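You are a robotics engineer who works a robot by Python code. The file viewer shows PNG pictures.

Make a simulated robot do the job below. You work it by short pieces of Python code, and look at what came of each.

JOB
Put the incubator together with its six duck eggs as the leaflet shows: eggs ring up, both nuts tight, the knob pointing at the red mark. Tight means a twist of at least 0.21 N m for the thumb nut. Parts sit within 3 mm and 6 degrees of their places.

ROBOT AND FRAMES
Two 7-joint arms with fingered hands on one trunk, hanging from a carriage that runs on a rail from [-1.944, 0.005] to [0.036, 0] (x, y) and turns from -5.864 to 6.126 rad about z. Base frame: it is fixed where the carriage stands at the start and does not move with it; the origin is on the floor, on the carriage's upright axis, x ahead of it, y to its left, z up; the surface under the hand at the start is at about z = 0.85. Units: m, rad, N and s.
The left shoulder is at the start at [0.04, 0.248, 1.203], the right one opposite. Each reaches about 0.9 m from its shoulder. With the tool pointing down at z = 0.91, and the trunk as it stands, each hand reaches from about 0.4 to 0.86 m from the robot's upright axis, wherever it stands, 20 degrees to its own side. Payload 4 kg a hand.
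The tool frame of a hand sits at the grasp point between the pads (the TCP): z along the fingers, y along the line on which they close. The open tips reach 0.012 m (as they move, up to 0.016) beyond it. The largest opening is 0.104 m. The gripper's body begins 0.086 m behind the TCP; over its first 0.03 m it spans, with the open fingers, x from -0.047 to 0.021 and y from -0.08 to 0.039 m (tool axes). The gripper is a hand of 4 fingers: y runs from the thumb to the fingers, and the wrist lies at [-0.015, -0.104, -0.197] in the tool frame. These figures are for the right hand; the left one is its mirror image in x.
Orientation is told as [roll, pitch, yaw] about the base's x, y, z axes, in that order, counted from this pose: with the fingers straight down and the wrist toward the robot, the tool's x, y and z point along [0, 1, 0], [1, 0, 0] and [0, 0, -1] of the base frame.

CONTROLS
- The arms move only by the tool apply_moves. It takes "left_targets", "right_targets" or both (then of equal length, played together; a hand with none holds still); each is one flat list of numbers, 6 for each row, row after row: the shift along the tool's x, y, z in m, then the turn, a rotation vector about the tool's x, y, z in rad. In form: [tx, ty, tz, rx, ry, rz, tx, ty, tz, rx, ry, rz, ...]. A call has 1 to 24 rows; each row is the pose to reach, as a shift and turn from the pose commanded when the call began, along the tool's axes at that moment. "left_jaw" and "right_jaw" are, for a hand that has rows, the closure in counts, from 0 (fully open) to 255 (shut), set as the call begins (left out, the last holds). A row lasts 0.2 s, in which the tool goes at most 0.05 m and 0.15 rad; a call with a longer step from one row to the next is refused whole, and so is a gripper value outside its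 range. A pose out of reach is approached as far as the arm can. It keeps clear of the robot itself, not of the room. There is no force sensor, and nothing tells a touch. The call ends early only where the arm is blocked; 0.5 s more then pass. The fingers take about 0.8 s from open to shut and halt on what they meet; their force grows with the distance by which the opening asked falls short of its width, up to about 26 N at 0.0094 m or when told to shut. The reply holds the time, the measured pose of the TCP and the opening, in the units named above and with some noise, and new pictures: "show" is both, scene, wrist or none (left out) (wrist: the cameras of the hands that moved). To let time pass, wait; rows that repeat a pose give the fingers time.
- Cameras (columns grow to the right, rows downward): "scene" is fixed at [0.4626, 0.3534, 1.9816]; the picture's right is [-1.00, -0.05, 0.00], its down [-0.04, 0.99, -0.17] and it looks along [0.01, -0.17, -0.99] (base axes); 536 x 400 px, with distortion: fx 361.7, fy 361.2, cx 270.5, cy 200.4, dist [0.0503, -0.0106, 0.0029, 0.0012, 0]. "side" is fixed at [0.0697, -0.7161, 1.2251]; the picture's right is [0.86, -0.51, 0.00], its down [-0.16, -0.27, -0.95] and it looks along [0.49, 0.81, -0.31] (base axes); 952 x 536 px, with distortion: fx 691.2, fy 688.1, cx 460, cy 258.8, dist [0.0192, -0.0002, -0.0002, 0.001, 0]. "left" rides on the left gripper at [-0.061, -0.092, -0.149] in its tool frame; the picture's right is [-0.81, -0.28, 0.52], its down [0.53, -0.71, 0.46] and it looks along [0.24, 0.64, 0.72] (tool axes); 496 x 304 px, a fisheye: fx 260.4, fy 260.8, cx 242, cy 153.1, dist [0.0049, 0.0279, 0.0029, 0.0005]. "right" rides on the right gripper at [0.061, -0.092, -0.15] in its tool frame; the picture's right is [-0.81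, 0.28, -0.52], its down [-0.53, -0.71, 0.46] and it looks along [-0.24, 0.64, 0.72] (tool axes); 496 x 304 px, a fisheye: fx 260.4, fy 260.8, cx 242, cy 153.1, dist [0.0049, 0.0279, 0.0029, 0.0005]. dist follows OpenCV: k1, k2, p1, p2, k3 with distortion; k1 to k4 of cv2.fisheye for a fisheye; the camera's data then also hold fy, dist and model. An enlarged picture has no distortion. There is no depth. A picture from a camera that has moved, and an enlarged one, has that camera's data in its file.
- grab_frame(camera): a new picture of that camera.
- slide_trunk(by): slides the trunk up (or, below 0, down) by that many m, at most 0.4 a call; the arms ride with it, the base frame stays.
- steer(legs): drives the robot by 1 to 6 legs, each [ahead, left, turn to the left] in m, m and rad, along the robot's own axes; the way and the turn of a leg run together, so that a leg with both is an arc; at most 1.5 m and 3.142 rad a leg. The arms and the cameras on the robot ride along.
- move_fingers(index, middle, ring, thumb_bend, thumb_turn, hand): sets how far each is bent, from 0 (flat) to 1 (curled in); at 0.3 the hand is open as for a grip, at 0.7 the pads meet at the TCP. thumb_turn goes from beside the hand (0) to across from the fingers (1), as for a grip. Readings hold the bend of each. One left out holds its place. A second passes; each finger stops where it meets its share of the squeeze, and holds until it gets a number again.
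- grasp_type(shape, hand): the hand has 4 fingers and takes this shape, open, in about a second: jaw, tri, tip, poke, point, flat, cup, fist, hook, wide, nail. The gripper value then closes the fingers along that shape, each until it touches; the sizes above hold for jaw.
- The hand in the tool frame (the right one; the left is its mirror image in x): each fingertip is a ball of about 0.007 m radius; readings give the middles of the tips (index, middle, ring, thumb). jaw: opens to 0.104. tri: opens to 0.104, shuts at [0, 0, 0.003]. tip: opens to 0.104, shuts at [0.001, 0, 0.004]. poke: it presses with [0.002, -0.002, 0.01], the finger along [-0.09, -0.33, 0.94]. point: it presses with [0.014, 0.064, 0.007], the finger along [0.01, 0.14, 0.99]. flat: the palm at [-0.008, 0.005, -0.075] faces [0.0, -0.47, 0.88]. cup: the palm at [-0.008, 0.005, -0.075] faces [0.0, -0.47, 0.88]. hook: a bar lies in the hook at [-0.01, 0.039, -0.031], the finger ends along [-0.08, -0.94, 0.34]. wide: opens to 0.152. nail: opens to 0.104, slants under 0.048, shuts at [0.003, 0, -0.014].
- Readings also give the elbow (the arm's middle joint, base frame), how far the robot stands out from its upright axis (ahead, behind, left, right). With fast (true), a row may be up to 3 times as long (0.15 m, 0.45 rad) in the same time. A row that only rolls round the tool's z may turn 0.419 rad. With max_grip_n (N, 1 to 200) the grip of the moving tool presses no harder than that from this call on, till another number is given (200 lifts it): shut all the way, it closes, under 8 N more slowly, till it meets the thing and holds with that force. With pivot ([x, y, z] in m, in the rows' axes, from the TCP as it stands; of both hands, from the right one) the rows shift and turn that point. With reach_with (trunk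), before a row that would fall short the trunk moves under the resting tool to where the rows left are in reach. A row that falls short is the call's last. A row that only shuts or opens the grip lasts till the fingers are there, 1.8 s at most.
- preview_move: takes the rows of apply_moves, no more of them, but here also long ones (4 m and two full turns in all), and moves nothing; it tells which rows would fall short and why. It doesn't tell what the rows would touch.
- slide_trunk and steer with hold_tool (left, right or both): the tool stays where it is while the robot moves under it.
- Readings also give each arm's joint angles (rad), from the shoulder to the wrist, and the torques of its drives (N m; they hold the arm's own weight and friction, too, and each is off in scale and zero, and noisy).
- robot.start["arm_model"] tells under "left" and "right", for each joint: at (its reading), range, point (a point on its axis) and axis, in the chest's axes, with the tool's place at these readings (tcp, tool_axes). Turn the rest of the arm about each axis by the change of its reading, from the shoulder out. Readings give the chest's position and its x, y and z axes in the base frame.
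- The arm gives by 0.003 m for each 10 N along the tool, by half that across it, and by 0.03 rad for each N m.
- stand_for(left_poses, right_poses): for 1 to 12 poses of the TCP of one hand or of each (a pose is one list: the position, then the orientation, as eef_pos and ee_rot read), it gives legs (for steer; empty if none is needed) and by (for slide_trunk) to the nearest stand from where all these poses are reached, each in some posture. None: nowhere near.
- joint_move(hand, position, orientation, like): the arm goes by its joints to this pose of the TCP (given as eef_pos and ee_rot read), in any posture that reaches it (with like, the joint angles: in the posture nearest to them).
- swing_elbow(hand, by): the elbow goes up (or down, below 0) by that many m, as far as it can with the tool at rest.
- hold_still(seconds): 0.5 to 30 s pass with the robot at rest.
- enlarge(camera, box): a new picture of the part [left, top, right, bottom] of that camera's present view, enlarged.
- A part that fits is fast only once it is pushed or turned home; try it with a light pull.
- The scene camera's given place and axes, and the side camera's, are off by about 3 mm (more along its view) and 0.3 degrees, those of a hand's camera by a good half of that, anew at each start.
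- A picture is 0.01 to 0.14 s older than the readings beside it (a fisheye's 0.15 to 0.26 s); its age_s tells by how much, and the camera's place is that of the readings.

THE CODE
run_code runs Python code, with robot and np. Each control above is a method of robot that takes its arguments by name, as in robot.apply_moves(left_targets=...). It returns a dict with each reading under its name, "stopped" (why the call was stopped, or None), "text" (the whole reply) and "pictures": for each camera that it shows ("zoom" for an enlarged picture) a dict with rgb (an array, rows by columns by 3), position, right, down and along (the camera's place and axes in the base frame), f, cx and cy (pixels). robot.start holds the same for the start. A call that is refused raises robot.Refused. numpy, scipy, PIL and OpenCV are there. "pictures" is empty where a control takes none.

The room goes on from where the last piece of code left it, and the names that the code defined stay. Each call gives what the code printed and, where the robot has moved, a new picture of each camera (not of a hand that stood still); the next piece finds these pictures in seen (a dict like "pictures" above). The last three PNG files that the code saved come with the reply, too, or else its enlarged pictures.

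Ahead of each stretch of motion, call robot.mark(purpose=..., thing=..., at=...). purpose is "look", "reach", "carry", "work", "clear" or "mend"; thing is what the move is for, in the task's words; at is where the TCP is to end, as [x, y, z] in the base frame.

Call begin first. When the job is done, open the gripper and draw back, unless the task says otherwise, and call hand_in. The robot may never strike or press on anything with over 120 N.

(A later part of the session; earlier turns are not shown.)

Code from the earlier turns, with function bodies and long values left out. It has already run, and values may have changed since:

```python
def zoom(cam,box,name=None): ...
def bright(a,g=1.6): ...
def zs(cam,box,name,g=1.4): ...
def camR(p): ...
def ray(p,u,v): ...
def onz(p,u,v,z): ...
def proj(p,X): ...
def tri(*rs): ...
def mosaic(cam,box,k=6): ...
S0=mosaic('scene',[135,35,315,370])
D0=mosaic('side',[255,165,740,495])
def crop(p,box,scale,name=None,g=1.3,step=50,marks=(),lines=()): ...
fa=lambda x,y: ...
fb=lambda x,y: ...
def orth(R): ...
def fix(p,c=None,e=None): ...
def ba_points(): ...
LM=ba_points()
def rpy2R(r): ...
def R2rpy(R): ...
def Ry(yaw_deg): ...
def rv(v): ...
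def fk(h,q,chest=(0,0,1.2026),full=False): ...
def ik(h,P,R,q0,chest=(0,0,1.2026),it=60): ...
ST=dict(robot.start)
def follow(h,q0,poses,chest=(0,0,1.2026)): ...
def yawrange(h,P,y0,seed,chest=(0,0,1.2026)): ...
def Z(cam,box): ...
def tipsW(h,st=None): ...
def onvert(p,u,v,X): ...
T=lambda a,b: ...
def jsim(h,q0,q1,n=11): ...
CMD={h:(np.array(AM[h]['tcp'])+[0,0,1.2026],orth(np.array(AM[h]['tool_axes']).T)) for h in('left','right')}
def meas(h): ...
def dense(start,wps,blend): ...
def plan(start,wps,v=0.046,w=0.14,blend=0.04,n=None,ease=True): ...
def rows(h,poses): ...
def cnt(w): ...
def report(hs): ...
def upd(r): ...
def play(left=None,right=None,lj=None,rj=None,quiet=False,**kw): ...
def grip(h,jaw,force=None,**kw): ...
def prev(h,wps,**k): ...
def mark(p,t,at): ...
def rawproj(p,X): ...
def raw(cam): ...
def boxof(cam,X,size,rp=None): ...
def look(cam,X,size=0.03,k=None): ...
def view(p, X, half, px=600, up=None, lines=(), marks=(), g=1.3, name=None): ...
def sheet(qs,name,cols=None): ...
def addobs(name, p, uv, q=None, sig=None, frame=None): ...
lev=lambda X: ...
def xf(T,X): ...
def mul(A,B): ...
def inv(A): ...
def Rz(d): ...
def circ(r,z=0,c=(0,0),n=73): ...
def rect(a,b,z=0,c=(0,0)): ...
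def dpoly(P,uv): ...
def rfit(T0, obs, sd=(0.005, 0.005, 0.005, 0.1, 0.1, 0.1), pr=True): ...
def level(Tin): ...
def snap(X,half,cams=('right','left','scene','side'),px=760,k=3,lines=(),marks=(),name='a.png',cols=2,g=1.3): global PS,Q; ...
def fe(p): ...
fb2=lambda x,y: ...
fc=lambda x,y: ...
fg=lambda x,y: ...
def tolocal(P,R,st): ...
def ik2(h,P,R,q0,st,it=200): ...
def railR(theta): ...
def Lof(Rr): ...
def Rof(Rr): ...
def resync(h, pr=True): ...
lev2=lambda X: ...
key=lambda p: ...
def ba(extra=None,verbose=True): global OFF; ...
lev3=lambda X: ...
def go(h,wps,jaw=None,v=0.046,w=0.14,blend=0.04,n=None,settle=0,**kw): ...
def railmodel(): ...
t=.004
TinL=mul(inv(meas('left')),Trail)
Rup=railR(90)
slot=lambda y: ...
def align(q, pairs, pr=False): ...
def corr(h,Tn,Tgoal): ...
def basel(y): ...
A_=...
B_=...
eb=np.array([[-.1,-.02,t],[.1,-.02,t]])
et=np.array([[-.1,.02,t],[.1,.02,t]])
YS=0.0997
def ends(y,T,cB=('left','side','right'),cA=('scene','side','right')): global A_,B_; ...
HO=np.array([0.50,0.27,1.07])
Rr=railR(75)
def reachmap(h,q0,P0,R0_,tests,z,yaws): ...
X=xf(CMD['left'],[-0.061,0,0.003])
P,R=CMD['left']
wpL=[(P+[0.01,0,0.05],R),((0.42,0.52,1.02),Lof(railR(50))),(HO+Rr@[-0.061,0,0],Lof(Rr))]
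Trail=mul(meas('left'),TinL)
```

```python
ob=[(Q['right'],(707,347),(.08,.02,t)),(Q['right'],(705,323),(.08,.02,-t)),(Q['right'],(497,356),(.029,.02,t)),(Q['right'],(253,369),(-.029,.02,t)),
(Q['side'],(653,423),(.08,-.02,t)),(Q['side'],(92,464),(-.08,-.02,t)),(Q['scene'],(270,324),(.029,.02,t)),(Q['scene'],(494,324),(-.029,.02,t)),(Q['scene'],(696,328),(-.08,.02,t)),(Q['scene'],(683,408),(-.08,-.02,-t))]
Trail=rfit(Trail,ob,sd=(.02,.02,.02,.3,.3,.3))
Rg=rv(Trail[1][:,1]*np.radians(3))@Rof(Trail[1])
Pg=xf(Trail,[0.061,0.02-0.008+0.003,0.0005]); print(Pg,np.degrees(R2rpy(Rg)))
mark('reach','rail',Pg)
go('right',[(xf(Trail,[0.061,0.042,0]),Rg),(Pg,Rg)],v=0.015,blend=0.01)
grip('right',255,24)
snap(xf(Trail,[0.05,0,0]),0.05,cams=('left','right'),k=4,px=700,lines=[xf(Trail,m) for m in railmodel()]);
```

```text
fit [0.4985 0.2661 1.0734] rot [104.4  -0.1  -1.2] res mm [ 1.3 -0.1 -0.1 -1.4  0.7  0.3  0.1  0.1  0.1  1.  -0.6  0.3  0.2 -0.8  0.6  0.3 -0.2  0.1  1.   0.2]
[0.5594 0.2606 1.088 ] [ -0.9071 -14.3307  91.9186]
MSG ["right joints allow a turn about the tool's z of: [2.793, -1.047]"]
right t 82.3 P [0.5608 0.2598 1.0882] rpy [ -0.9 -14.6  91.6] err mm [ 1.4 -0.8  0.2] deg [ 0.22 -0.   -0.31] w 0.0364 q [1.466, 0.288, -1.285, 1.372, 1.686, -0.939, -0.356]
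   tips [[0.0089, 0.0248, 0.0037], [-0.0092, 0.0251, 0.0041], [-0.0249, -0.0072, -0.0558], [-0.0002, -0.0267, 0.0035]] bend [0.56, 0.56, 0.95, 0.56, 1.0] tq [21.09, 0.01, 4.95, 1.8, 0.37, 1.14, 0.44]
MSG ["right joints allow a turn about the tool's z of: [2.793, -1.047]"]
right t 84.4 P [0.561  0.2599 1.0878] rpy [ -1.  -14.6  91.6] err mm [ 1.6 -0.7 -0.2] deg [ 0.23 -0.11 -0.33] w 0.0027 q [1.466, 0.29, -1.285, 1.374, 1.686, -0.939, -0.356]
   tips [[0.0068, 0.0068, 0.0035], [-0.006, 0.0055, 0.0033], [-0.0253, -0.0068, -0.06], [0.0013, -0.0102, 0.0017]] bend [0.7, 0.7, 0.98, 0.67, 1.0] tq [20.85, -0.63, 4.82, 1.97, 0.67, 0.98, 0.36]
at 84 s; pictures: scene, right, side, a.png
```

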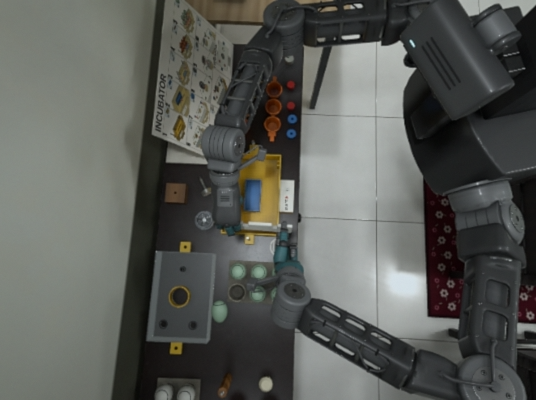

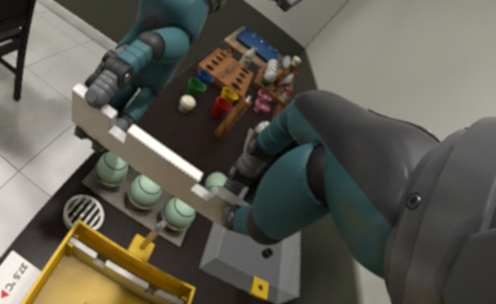

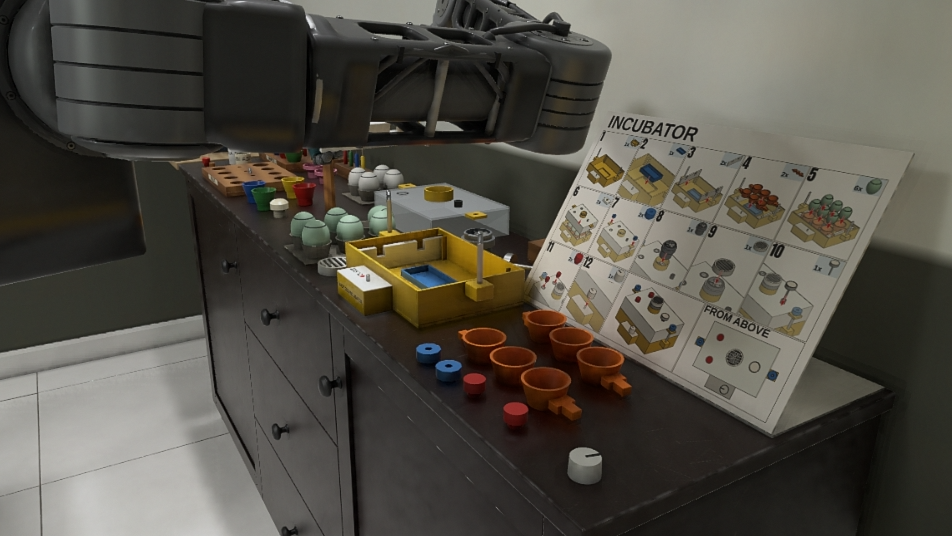

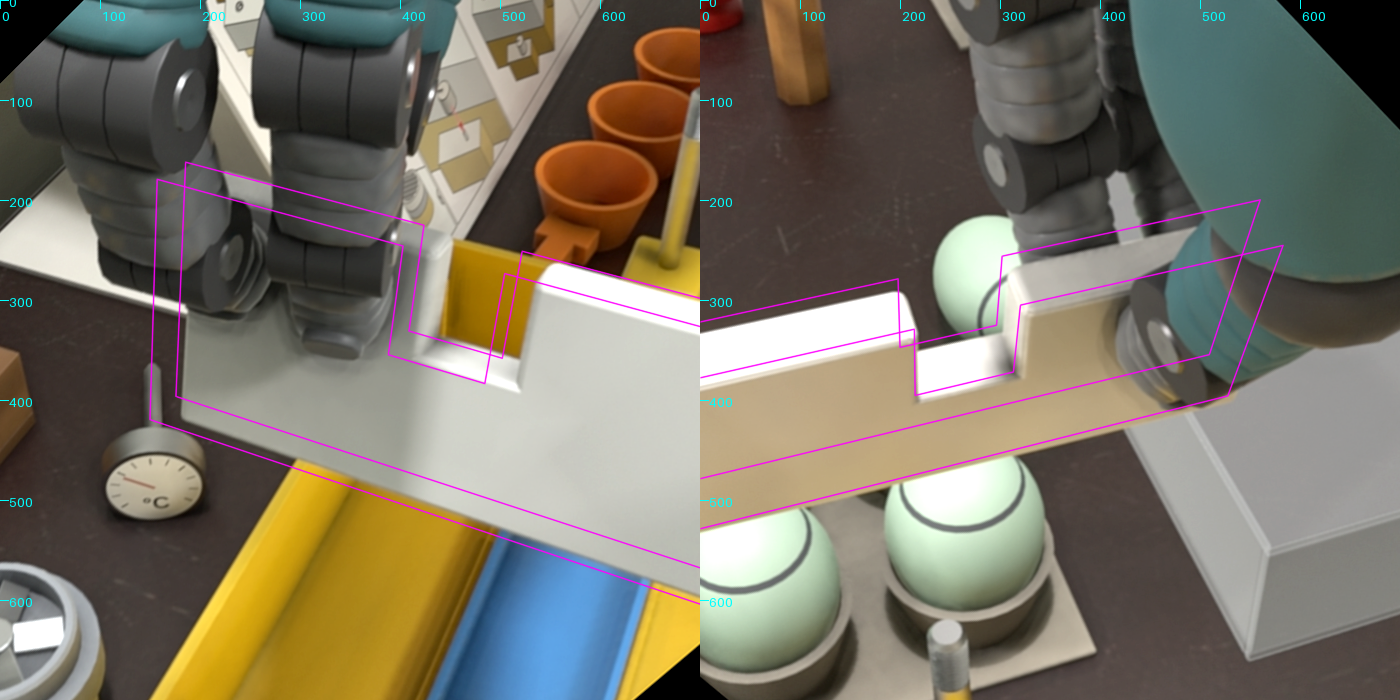

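```python
P,R=CMD['left']
mark('clear','rail',(0.45,0.38,1.08))
pl=[(P,R)]*2+plan((P,R),[(P+R@[0,0,-0.04],R),((0.45,0.38,1.08),Lof(railR(60)))],v=0.03,blend=0.02)
play(left=pl,lj=cnt(0.06),quiet=True)
TinR=mul(inv(meas('right')),Trail); print(TinR[0])
y2=0.1499-YS
Hs=np.array([0.5349+0.061,y2+0.007,0.906+0.010+0.0357])
mark('carry','rail',(Hs[0],Hs[1],0.913))
Rh=rpy2R(np.radians([1,0,95]))
go('right',[(Hs+[-0.005,0.02,0.07],Rh),(Hs,Rh)],v=0.04,blend=0.03,settle=3)
Tgoal=(np.array([0.5349,y2,0.906+0.002+0.02]),Rup); Tn=(Tgoal[0]+[0,0,0.008],Rup)
snap(np.array([0.535,y2,0.925]),0.1,cams=('left','right','side','scene'),k=3,px=760,lines=[xf(Tn,m) for m in railmodel()]+basel(y2));
```

```text
MSG ["left joints allow a turn about the tool's z of: [1.571, -1.222]"]
[0.0624 0.0041 0.0147]
MSG ["right joints allow a turn about the tool's z of: [3.491, -2.269]"]
right t 89.5 P [0.5958 0.0597 0.9525] rpy [ 0.9  0.1 94.8] err mm [-0.1  2.5  0.8] deg [-0.05 -0.14 -0.18] w 0.0031 q [1.297, 0.681, -1.333, 1.546, 1.742, -1.098, -0.646]
   tips [[0.0068, 0.0068, 0.0035], [-0.01, 0.0061, 0.0043], [-0.0252, -0.0046, -0.0648], [-0.0003, -0.0102, 0.0021]] bend [0.7, 0.7, 1.0, 0.67, 1.0] tq [20.4, 0.28, 4.73, 2.43, 0.59, 0.77, 0.43]
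at 90 s; pictures: scene, right, left, side, a.png
```

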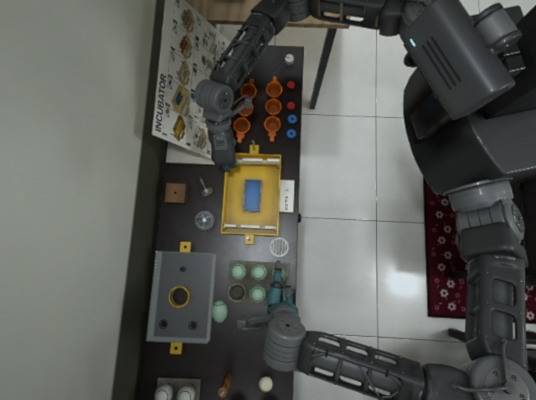

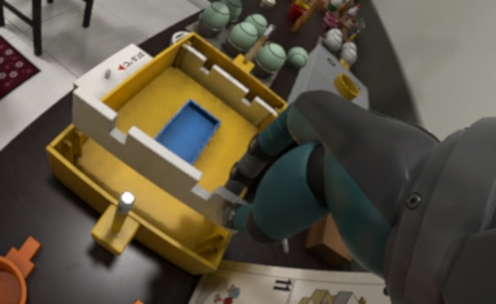

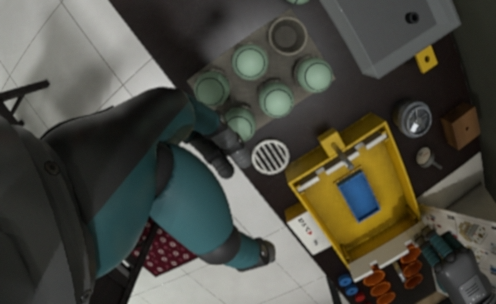

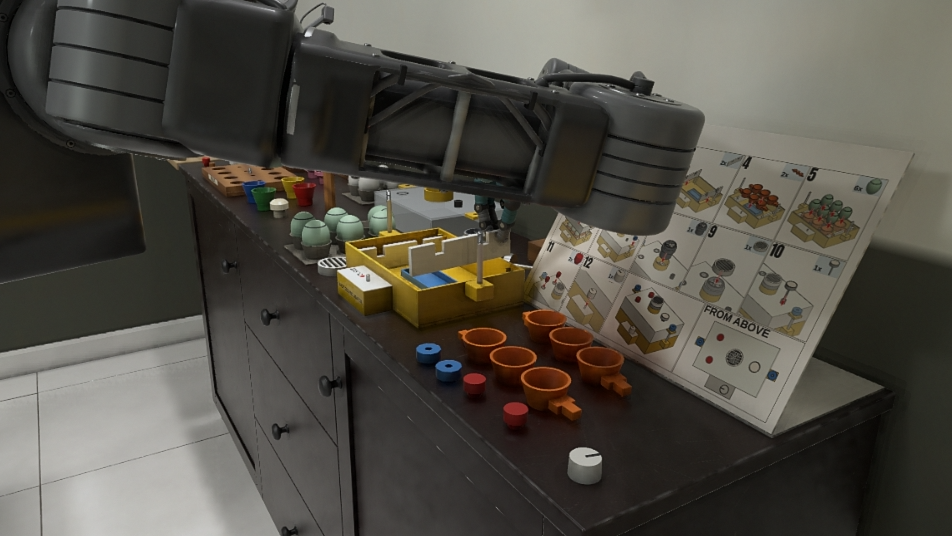

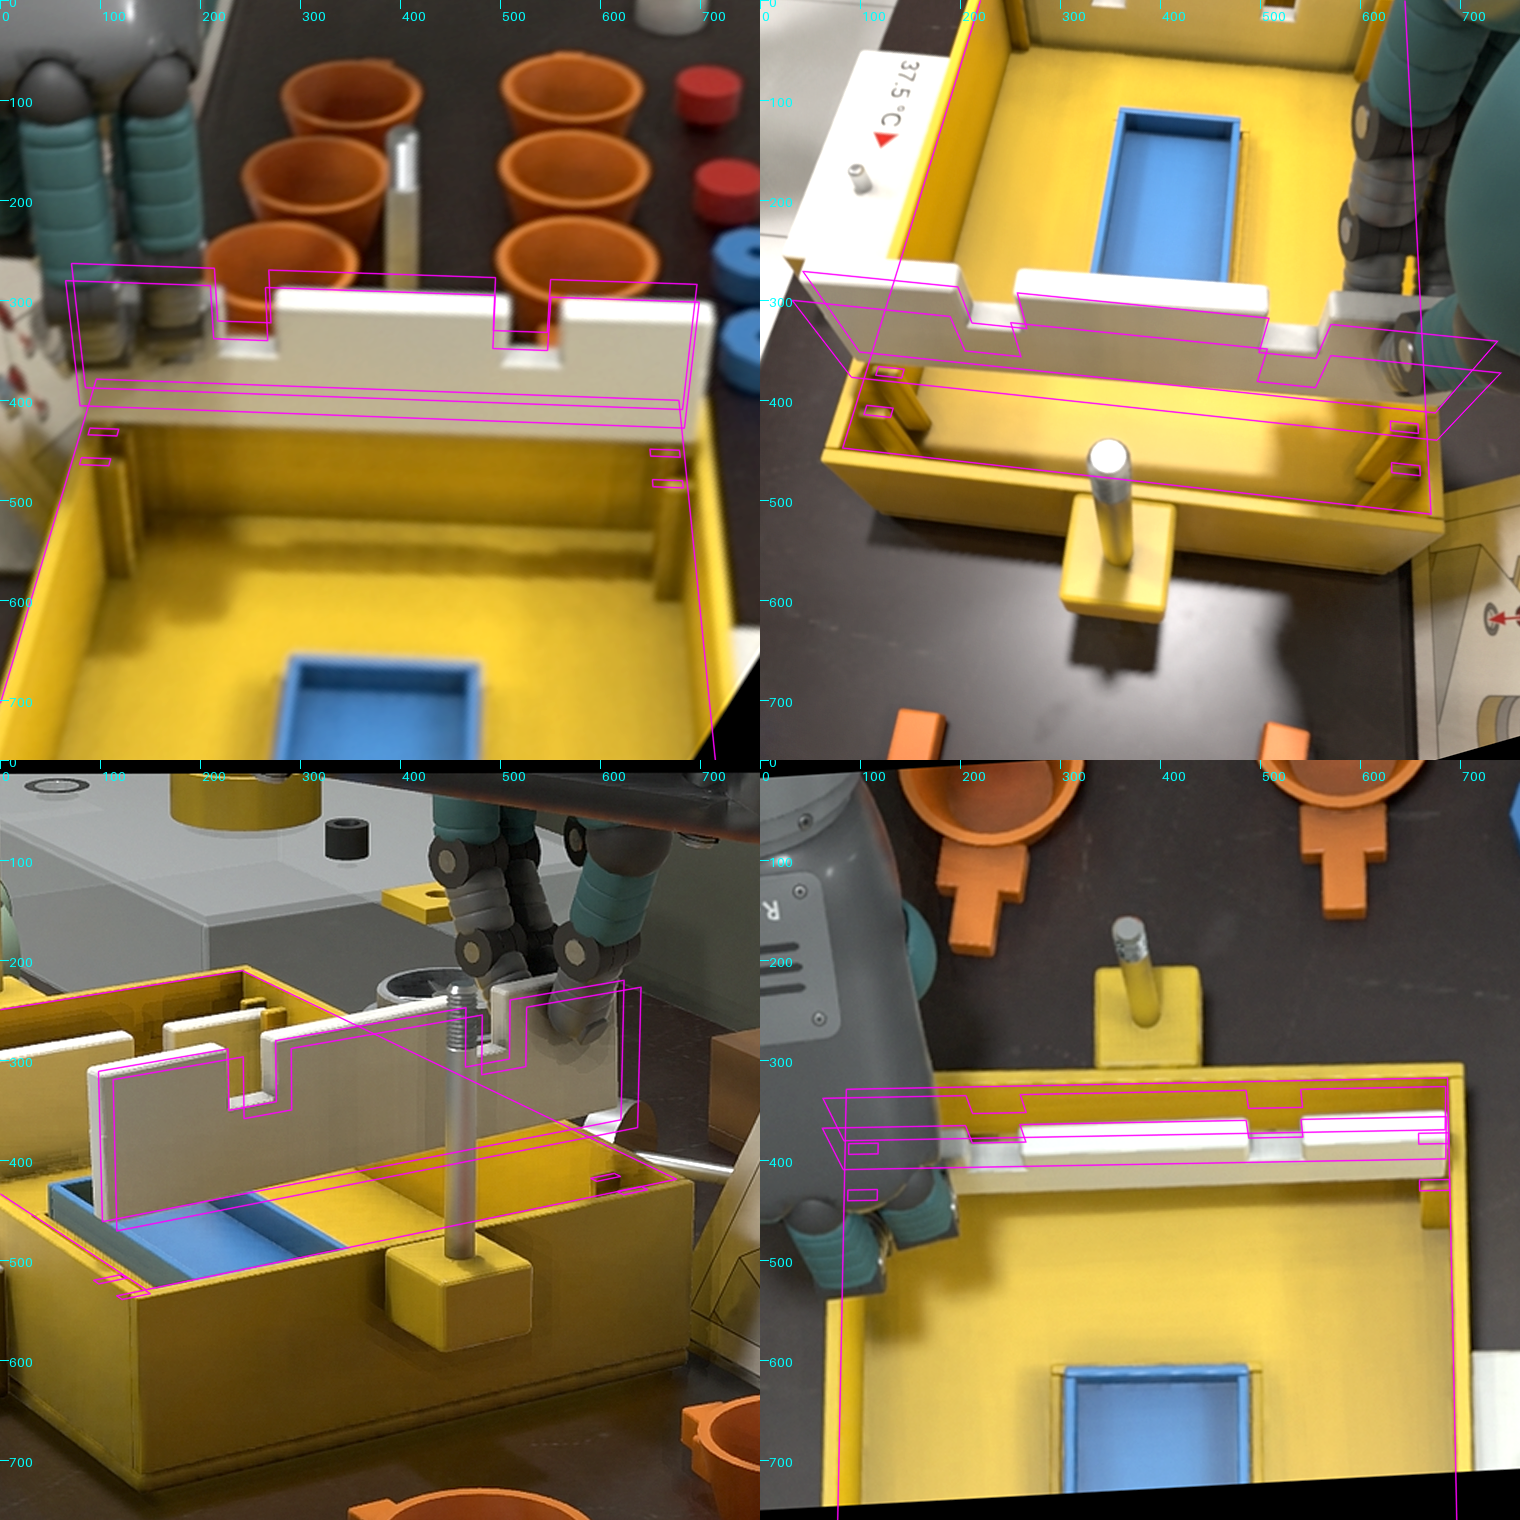

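```python
print(ST['right_elbow'])
ob=[(Q['side'],(103,461),(-.08,-.02,t)),(Q['side'],(99,313),(-.08,.02,t)),(Q['side'],(87,307),(-.08,.02,-t)),(Q['side'],(227,289),(-.043,.02,t)),(Q['side'],(583,352),eb),(Q['side'],(506,238),(.043,.02,t)),
(Q['scene'],(688,350),(-.08,.02,t)),(Q['scene'],(688,380),(-.08,.02,-t)),(Q['scene'],(261,366),(.029,.02,t)),(Q['scene'],(261,395),(.029,.02,-t)),(Q['scene'],(685,418),(-.08,-.02,-t)),(Q['scene'],(200,435),eb*[1,1,-1])]
Tn=rfit(Tn,ob,sd=(.02,.02,.02,.3,.3,.3))
N=corr('right',Tn,Tgoal)
go('right',[N],v=0.008,w=0.04,settle=2)
ends(y2,Tgoal,cB=('left','side','right'),cA=('scene','side','right'))
```

```text
[0.4323, -0.339, 1.1374]
fit [0.5346 0.058  0.9371] rot [89.6 -0.9  1.3] res mm [ 0.8  0.7  0.1  0.1 -0.7 -0.4  0.1 -0.3 -1.4  0.  -1.5 -0.1 -0.2  0.3 -0.1 -0.  -0.3  0.1 -0.1  0.3  0.5  0.6]
move mm [  0.5  -9.3 -10.1] rpy [ 1.8 -0.5 93.7]
MSG ["right joints allow a turn about the tool's z of: [3.491, -2.269]"]
right t 90.7 P [0.5948 0.0488 0.942 ] rpy [ 1.8 -0.5 93.7] err mm [-1.6  0.9  0.4] deg [-0.01 -0.05  0.02] w 0.0031 q [1.267, 0.712, -1.328, 1.557, 1.749, -1.082, -0.656]
   tips [[0.0068, 0.0068, 0.0035], [-0.01, 0.0061, 0.0043], [-0.0252, -0.0046, -0.0648], [-0.0003, -0.0102, 0.0021]] bend [0.7, 0.7, 1.0, 0.67, 1.0] tq [18.9, 1.28, 4.89, 2.93, 0.51, 0.8, 0.33]
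at 91 s; pictures: scene, right, side, a.png
```

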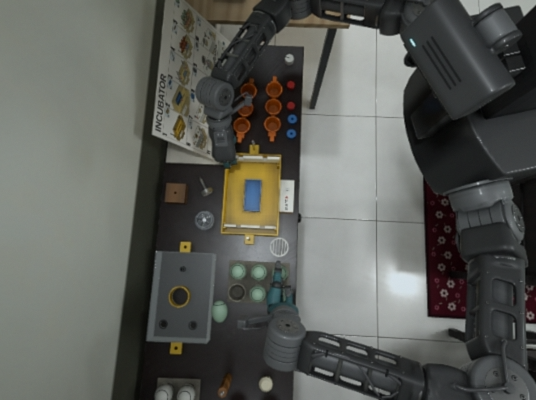

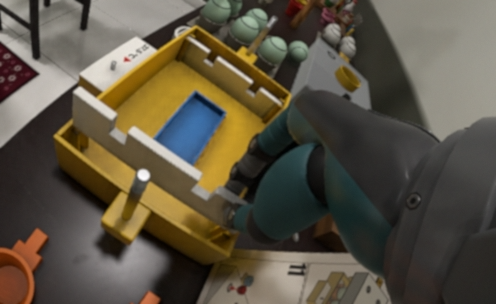

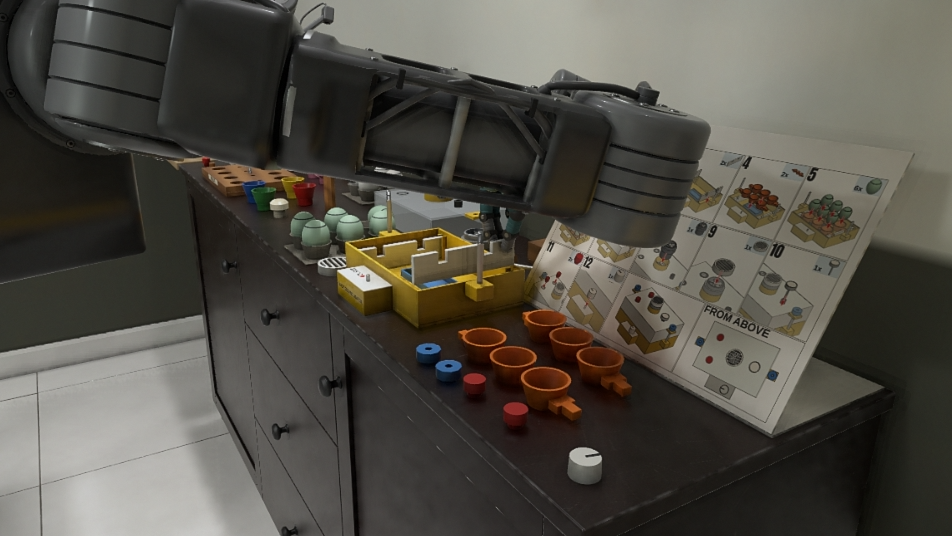

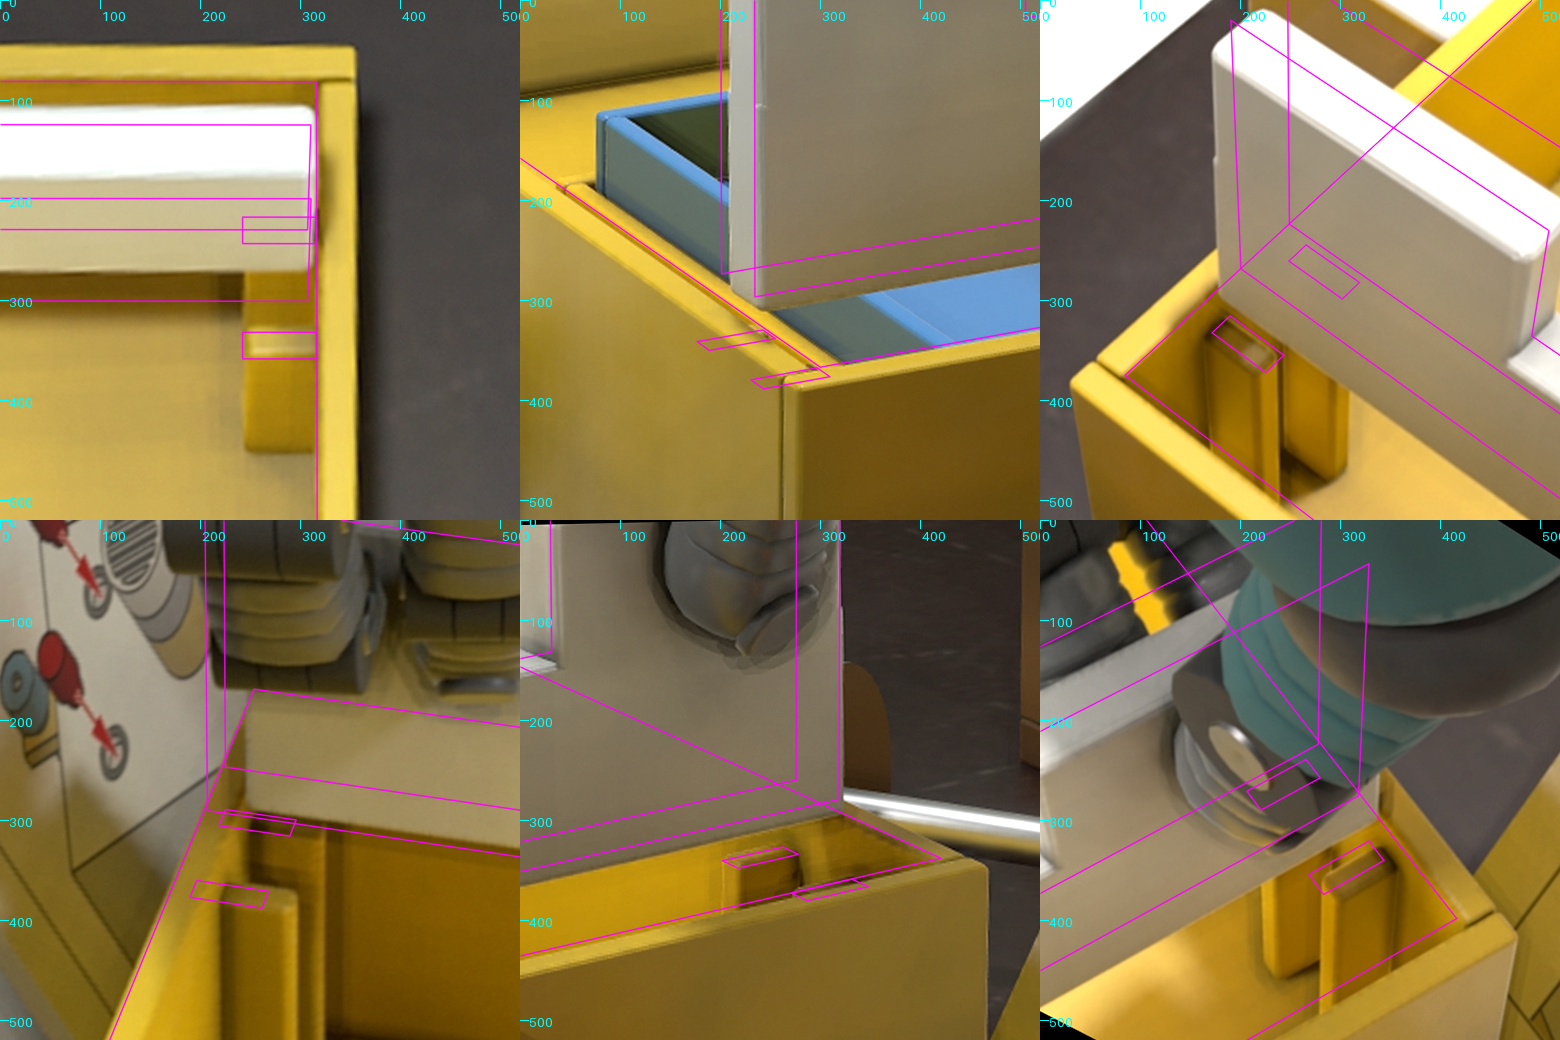

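```python
ob=[(A_['scene'],(318,105),(-.08,.02,t)),(A_['scene'],(319,177),(-.08,.02,-t)),(A_['scene'],(319,270),(-.08,-.02,-t)),(A_['scene'],(0,106),et),(A_['scene'],(0,274),eb*[1,1,-1]),
(A_['side'],(243,311),(-.08,-.02,t)),(A_['side'],(210,288),(-.08,-.02,-t)),(A_['side'],(519,262),eb),(B_['side'],(324,293),(.08,-.02,t)),(B_['side'],(0,364),eb)]
Tn=rfit(Tgoal,ob,sd=(.02,.02,.02,.3,.3,.3))
Tgoal=(np.array([0.5348,y2,0.906+0.0015+0.02]),Rup)
N=corr('right',Tn,Tgoal)
go('right',[N],v=0.008,w=0.04,settle=2)
ends(y2,Tgoal)
```

```text
fit [0.534  0.048  0.9274] rot [88.2  0.2  0.5] res mm [-0.  -0.1 -0.   0.1 -0.3 -0.   0.  -0.1 -0.1 -0.1 -0.2  0.2  0.1 -0.1 -0.1 -0.2]
move mm [0.7 1.2 0.3] rpy [ 1.6 -2.2 93.2]
MSG ["right joints allow a turn about the tool's z of: [3.491, -2.269]"]
right t 91.3 P [0.5969 0.0481 0.9418] rpy [ 1.7 -2.2 93.2] err mm [-0.2 -1.  -0.1] deg [-0.05  0.09  0.02] w 0.0031 q [1.25, 0.726, -1.316, 1.566, 1.758, -1.056, -0.667]
   tips [[0.0068, 0.0068, 0.0035], [-0.01, 0.0061, 0.0043], [-0.0252, -0.0046, -0.0648], [-0.0003, -0.0102, 0.0021]] bend [0.7, 0.7, 1.0, 0.67, 1.0] tq [19.15, 1.56, 5.45, 2.96, 0.79, 0.87, 0.33]
at 91 s; pictures: scene, side, a.png
```

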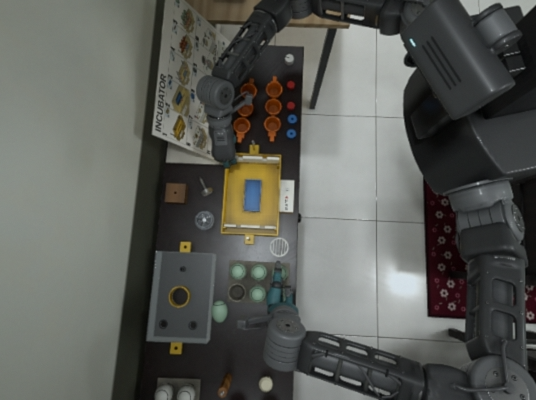

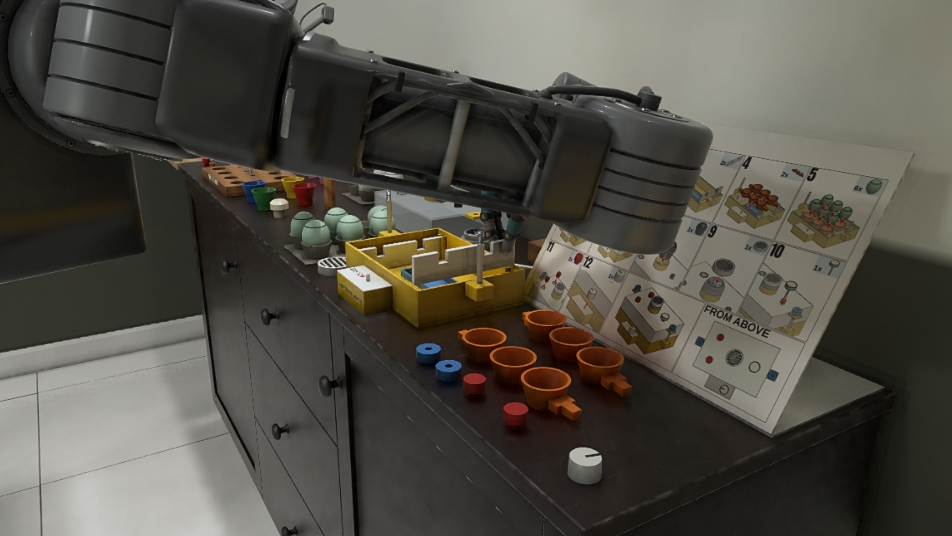

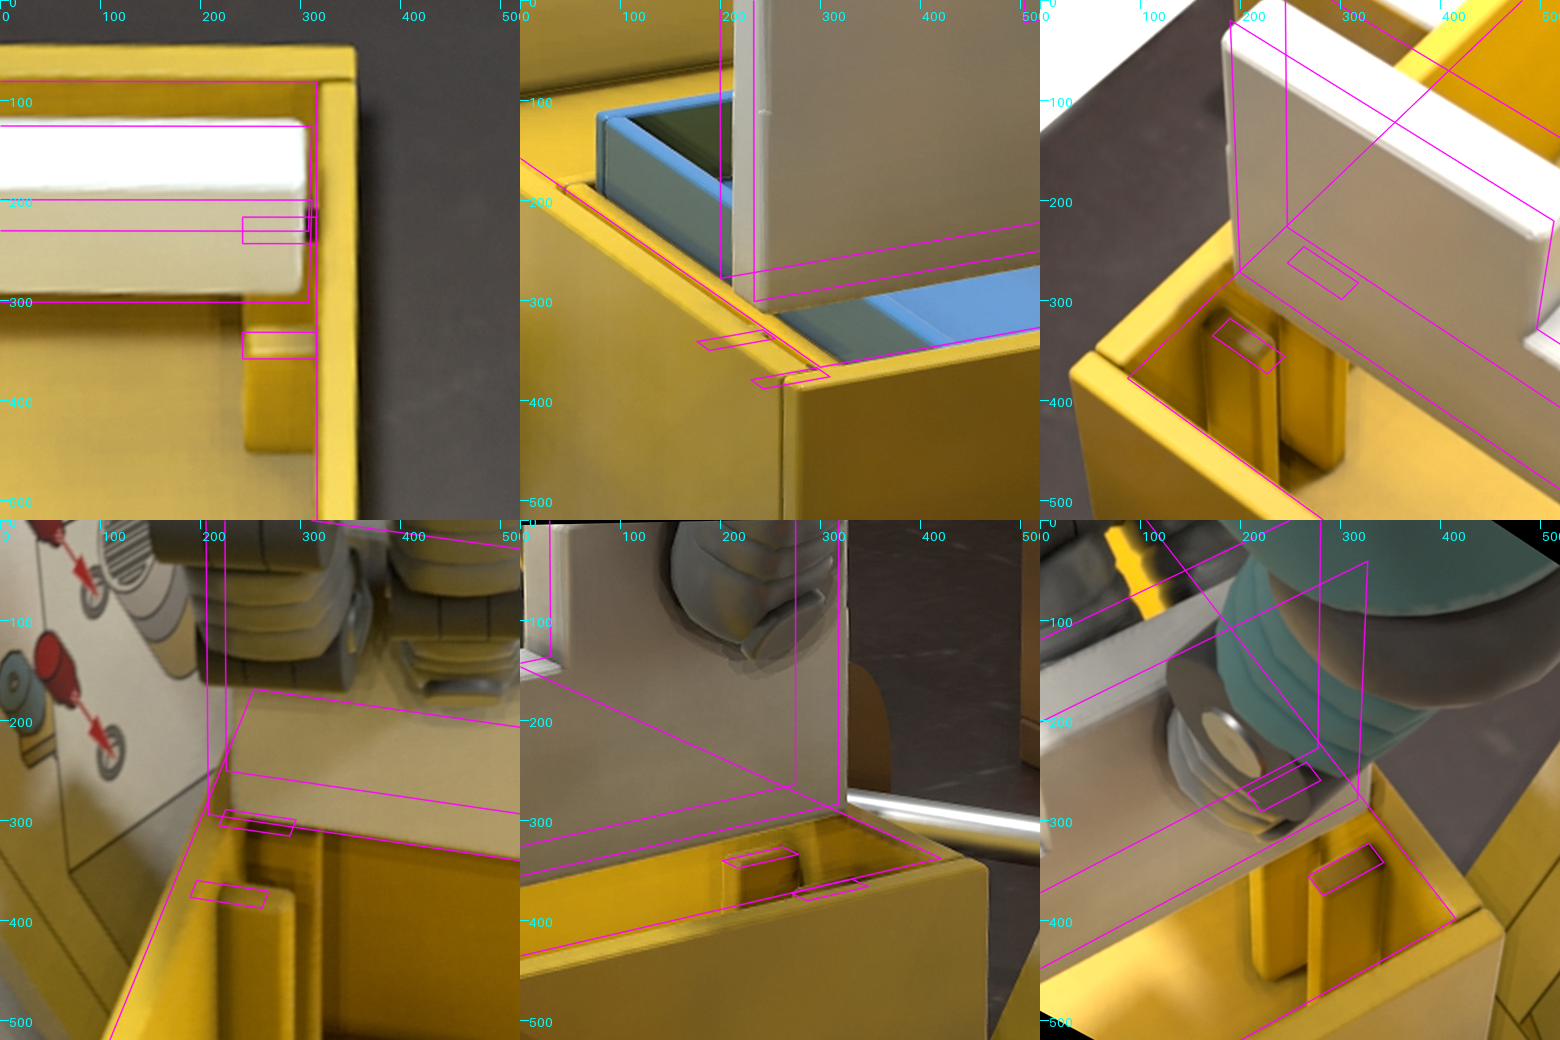

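```python
P,R=CMD['right']
go('right',[(P+[-0.0003,0.0009,-0.001],R),(P+[-0.0003,0.0009,-0.0065],R)],v=0.003,blend=0.0005,settle=1)
Tg2=(Tgoal[0]+[0,0,-0.0065],Tgoal[1]); ends(y2,Tg2)
```

```text
MSG ["right joints allow a turn about the tool's z of: [3.491, -2.269]"]
right t 92.2 P [0.5963 0.0513 0.934 ] rpy [ 1.7 -2.2 93.2] err mm [-0.5  1.3 -1.4] deg [-0.05  0.09  0.02] w 0.0031 q [1.241, 0.719, -1.318, 1.559, 1.752, -1.047, -0.67]
   tips [[0.0068, 0.0068, 0.0035], [-0.01, 0.0061, 0.0043], [-0.0252, -0.0046, -0.0648], [-0.0003, -0.0102, 0.0021]] bend [0.7, 0.7, 1.0, 0.67, 1.0] tq [19.12, 0.93, 5.01, 2.32, 0.63, 0.88, 0.33]
at 92 s; pictures: scene, right, side, a.png
```

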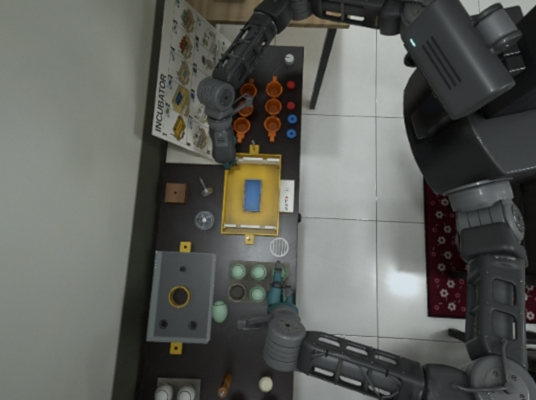

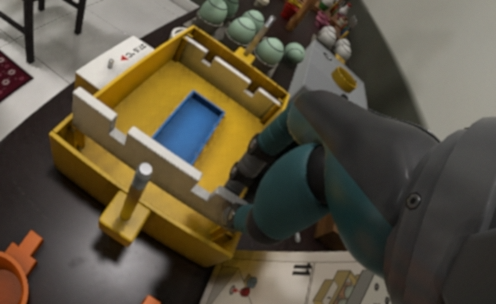

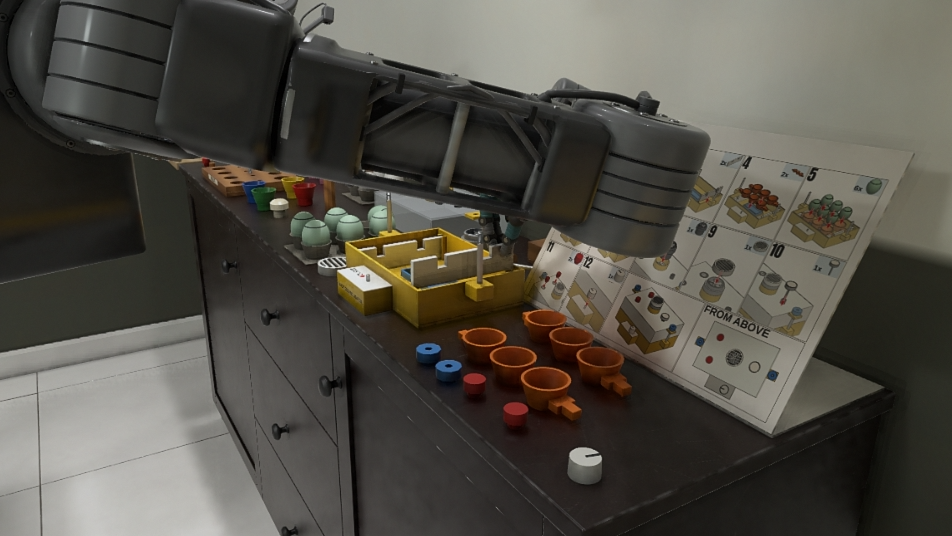

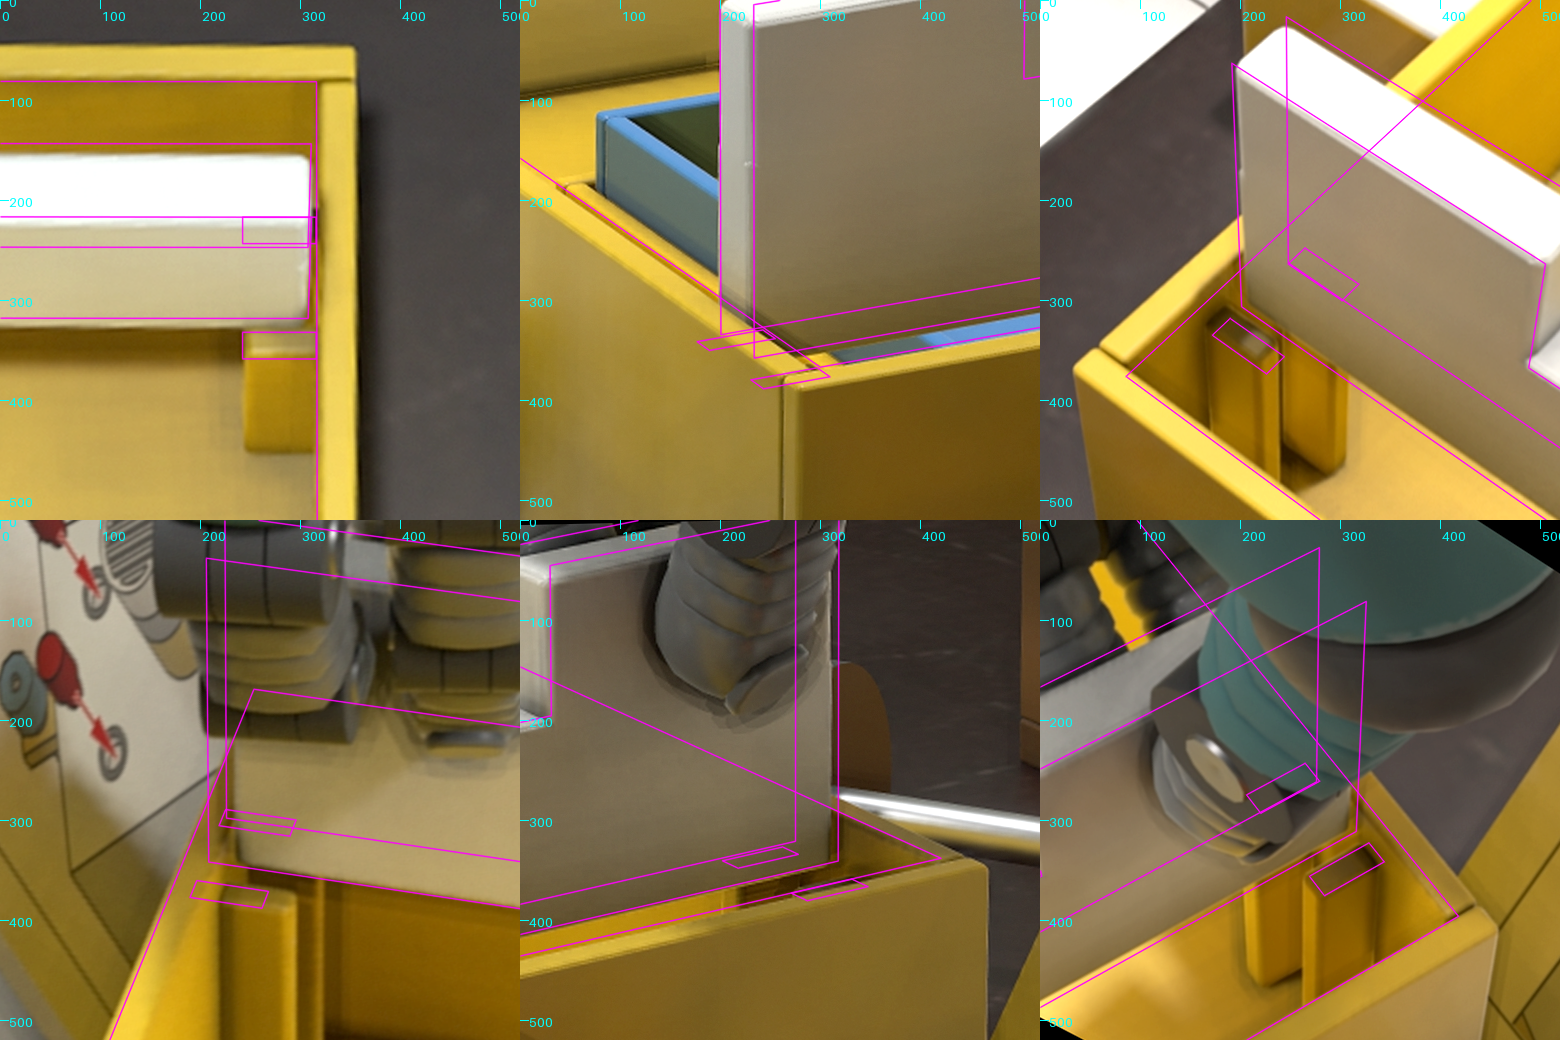

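```python
P,R=CMD['right']
go('right',[(P+[0.0002,-0.0006,-0.002],R),(P+[0.0002,-0.0006,-0.0235],R)],v=0.005,blend=0.0005,settle=1)
Tg2=(Tgoal[0]+[0,0,-0.031],Tgoal[1]); ends(y2,Tg2)
```

```text
MSG ["right joints allow a turn about the tool's z of: [3.491, -2.269]"]
right t 93.9 P [0.5966 0.0496 0.9116] rpy [ 1.7 -2.2 93.2] err mm [-0.4  0.2 -0.3] deg [-0.05  0.09  0.02] w 0.0029 q [1.203, 0.714, -1.323, 1.541, 1.738, -1.021, -0.7]
   tips [[0.0068, 0.0083, 0.0039], [-0.01, 0.0061, 0.0043], [-0.0252, -0.0046, -0.0648], [-0.0011, -0.0104, 0.0013]] bend [0.7, 0.7, 1.0, 0.67, 1.0] tq [18.95, 1.24, 4.95, 2.42, 0.58, 0.8, 0.35]
at 94 s; pictures: scene, right, side, a.png
```

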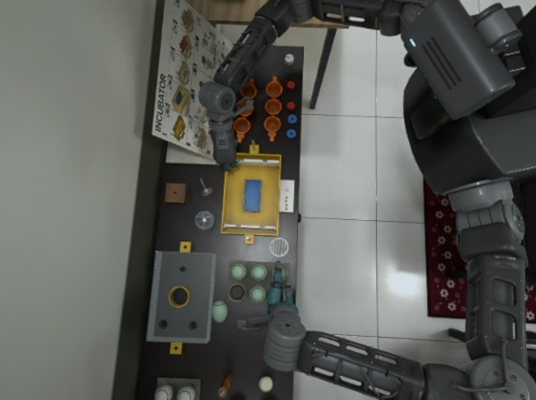

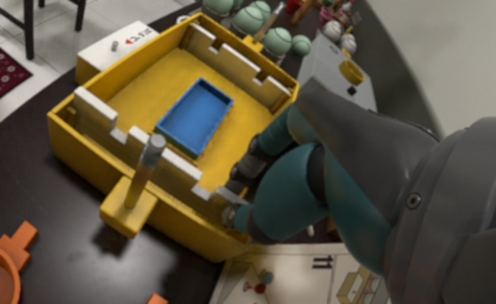

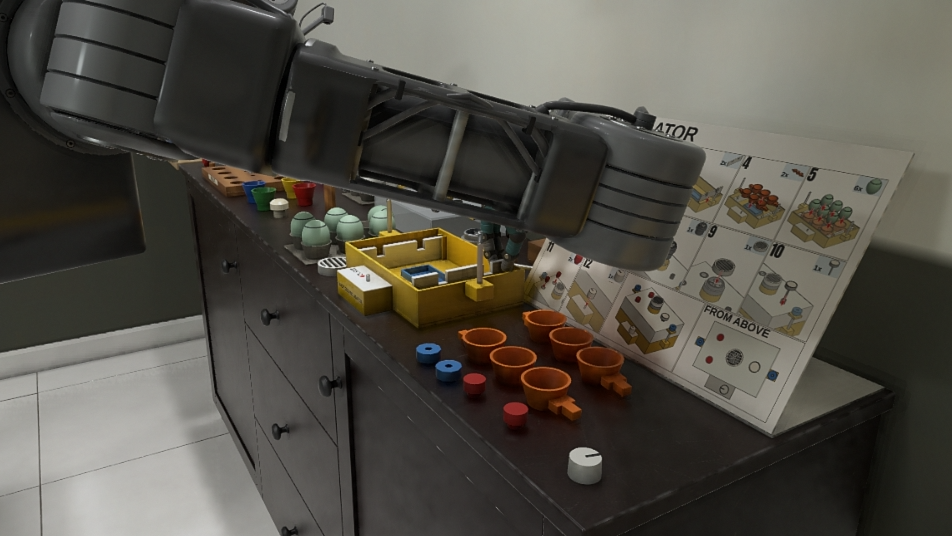

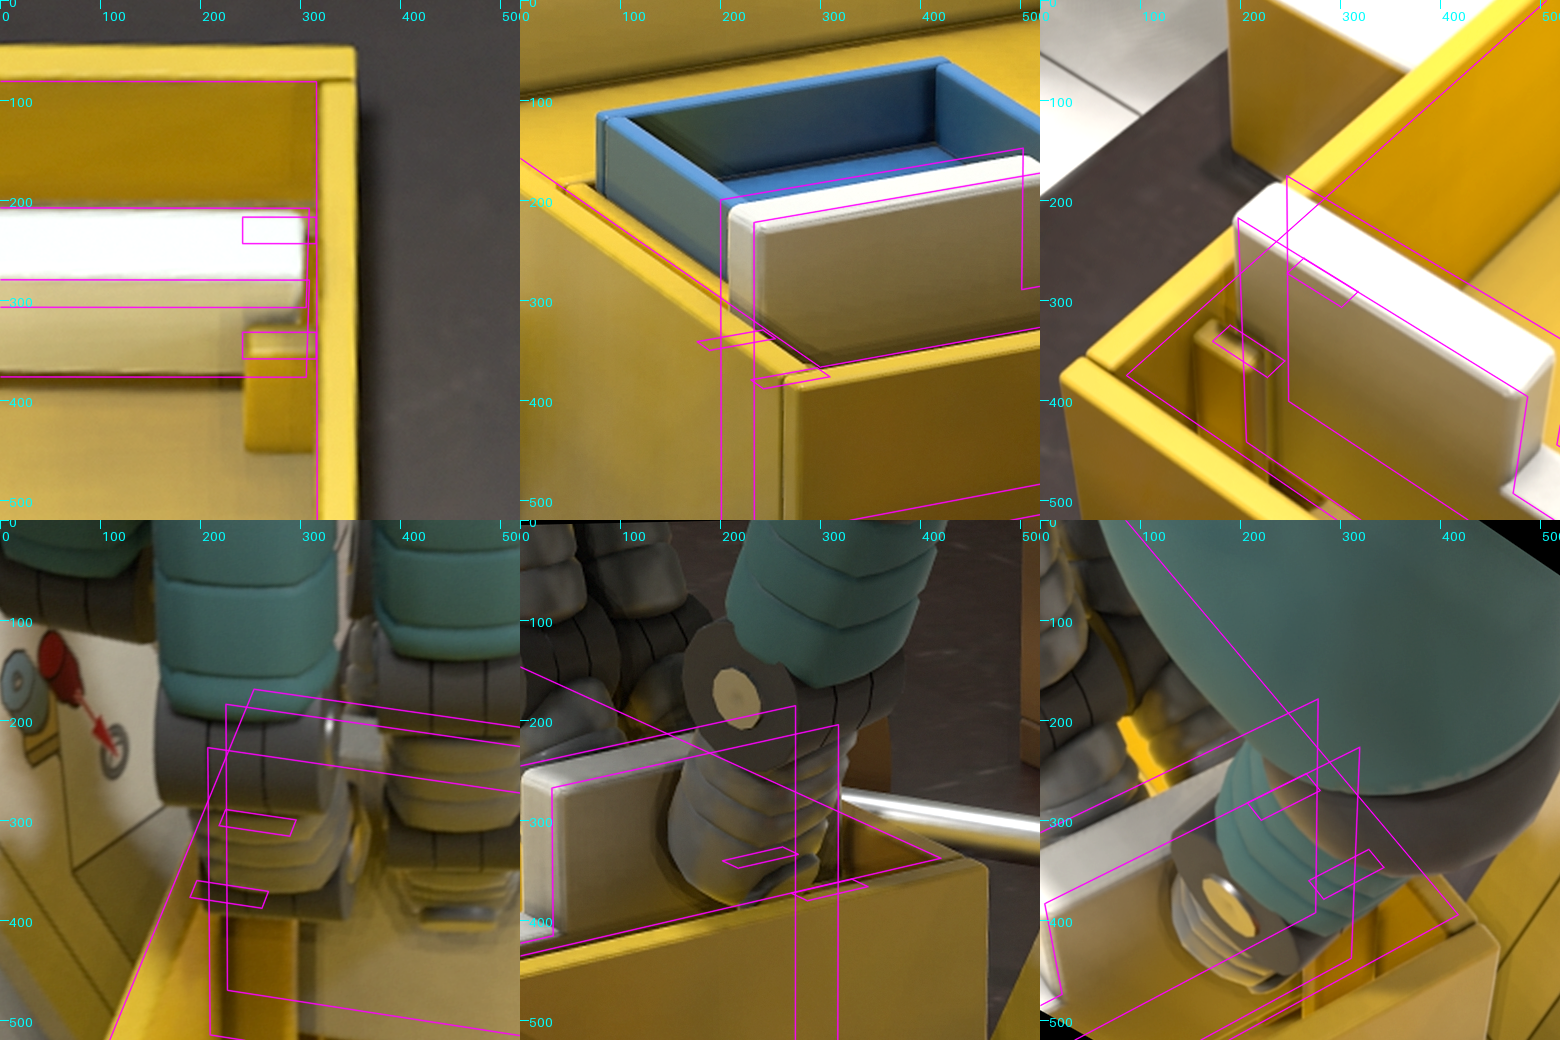

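```python
s,d=fix(S0),fix(D0)
T=lambda a,b:tri(ray(s,*a),ray(d,*b))[0]
for nm,a,b in [('rack1 c1',(822,526),fb(360,178)),('rack1 c2',(827,424),fb(490,266)),('rack1 c3',(832,322),fb(637,366)),('rack2 c1',(639,537),fb(639,91)),('rack2 c2',(659,434),fb(752,174)),('rack2 c3',(680,331),fb(881,268))]: LM[nm]=T(a,b); print(nm,LM[nm])
def rackmodel(zr=0.0):
    L=[circ(.026,0,(0,y)) for y in(-.06,0,.06)]+[circ(.023,0,(0,y)) for y in(-.06,0,.06)]
    for sg in(1,-1):
        o=np.array([[-.012,.083],[-.012,.095],[-.006,.095],[-.006,.112],[.006,.112],[.006,.095],[.012,.095],[.012,.083]])*[1,sg]
        L+=[np.c_[o,np.full(8,z)] for z in(-.012,-.022)]
    return L
RK=[]
for k in('rack1','rack2'):
    c=(LM[k+' c1']+LM[k+' c2']+LM[k+' c3'])/3; dd=LM[k+' c1']-LM[k+' c3']; RK.append((c,Rz(np.degrees(np.arctan2(-dd[0],dd[1]))))); print(c,np.degrees(np.arctan2(-dd[0],dd[1])))
L=[xf(T_,m) for T_ in RK for m in rackmodel()]
view(S0,[0.525,-0.14,0.875],(0.1,0.125),1000,lines=L,name='a.png'); view(D0,[0.525,-0.19,0.865],(0.1,0.06),1500,lines=L,name='b.png');
```

```text
rack1 c1 [ 0.4809 -0.0863  0.8779]
rack1 c2 [ 0.481  -0.1455  0.8773]
rack1 c3 [ 0.4809 -0.2053  0.8771]
rack2 c1 [ 0.5802 -0.0765  0.8774]
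rack2 c2 [ 0.5725 -0.136   0.8771]
rack2 c3 [ 0.5641 -0.1963  0.8774]
[ 0.4809 -0.1457  0.8774] -0.02625670204728418
[ 0.5722 -0.1363  0.8773] -7.661200647294891
at 94 s; pictures: a.png, b.png
```

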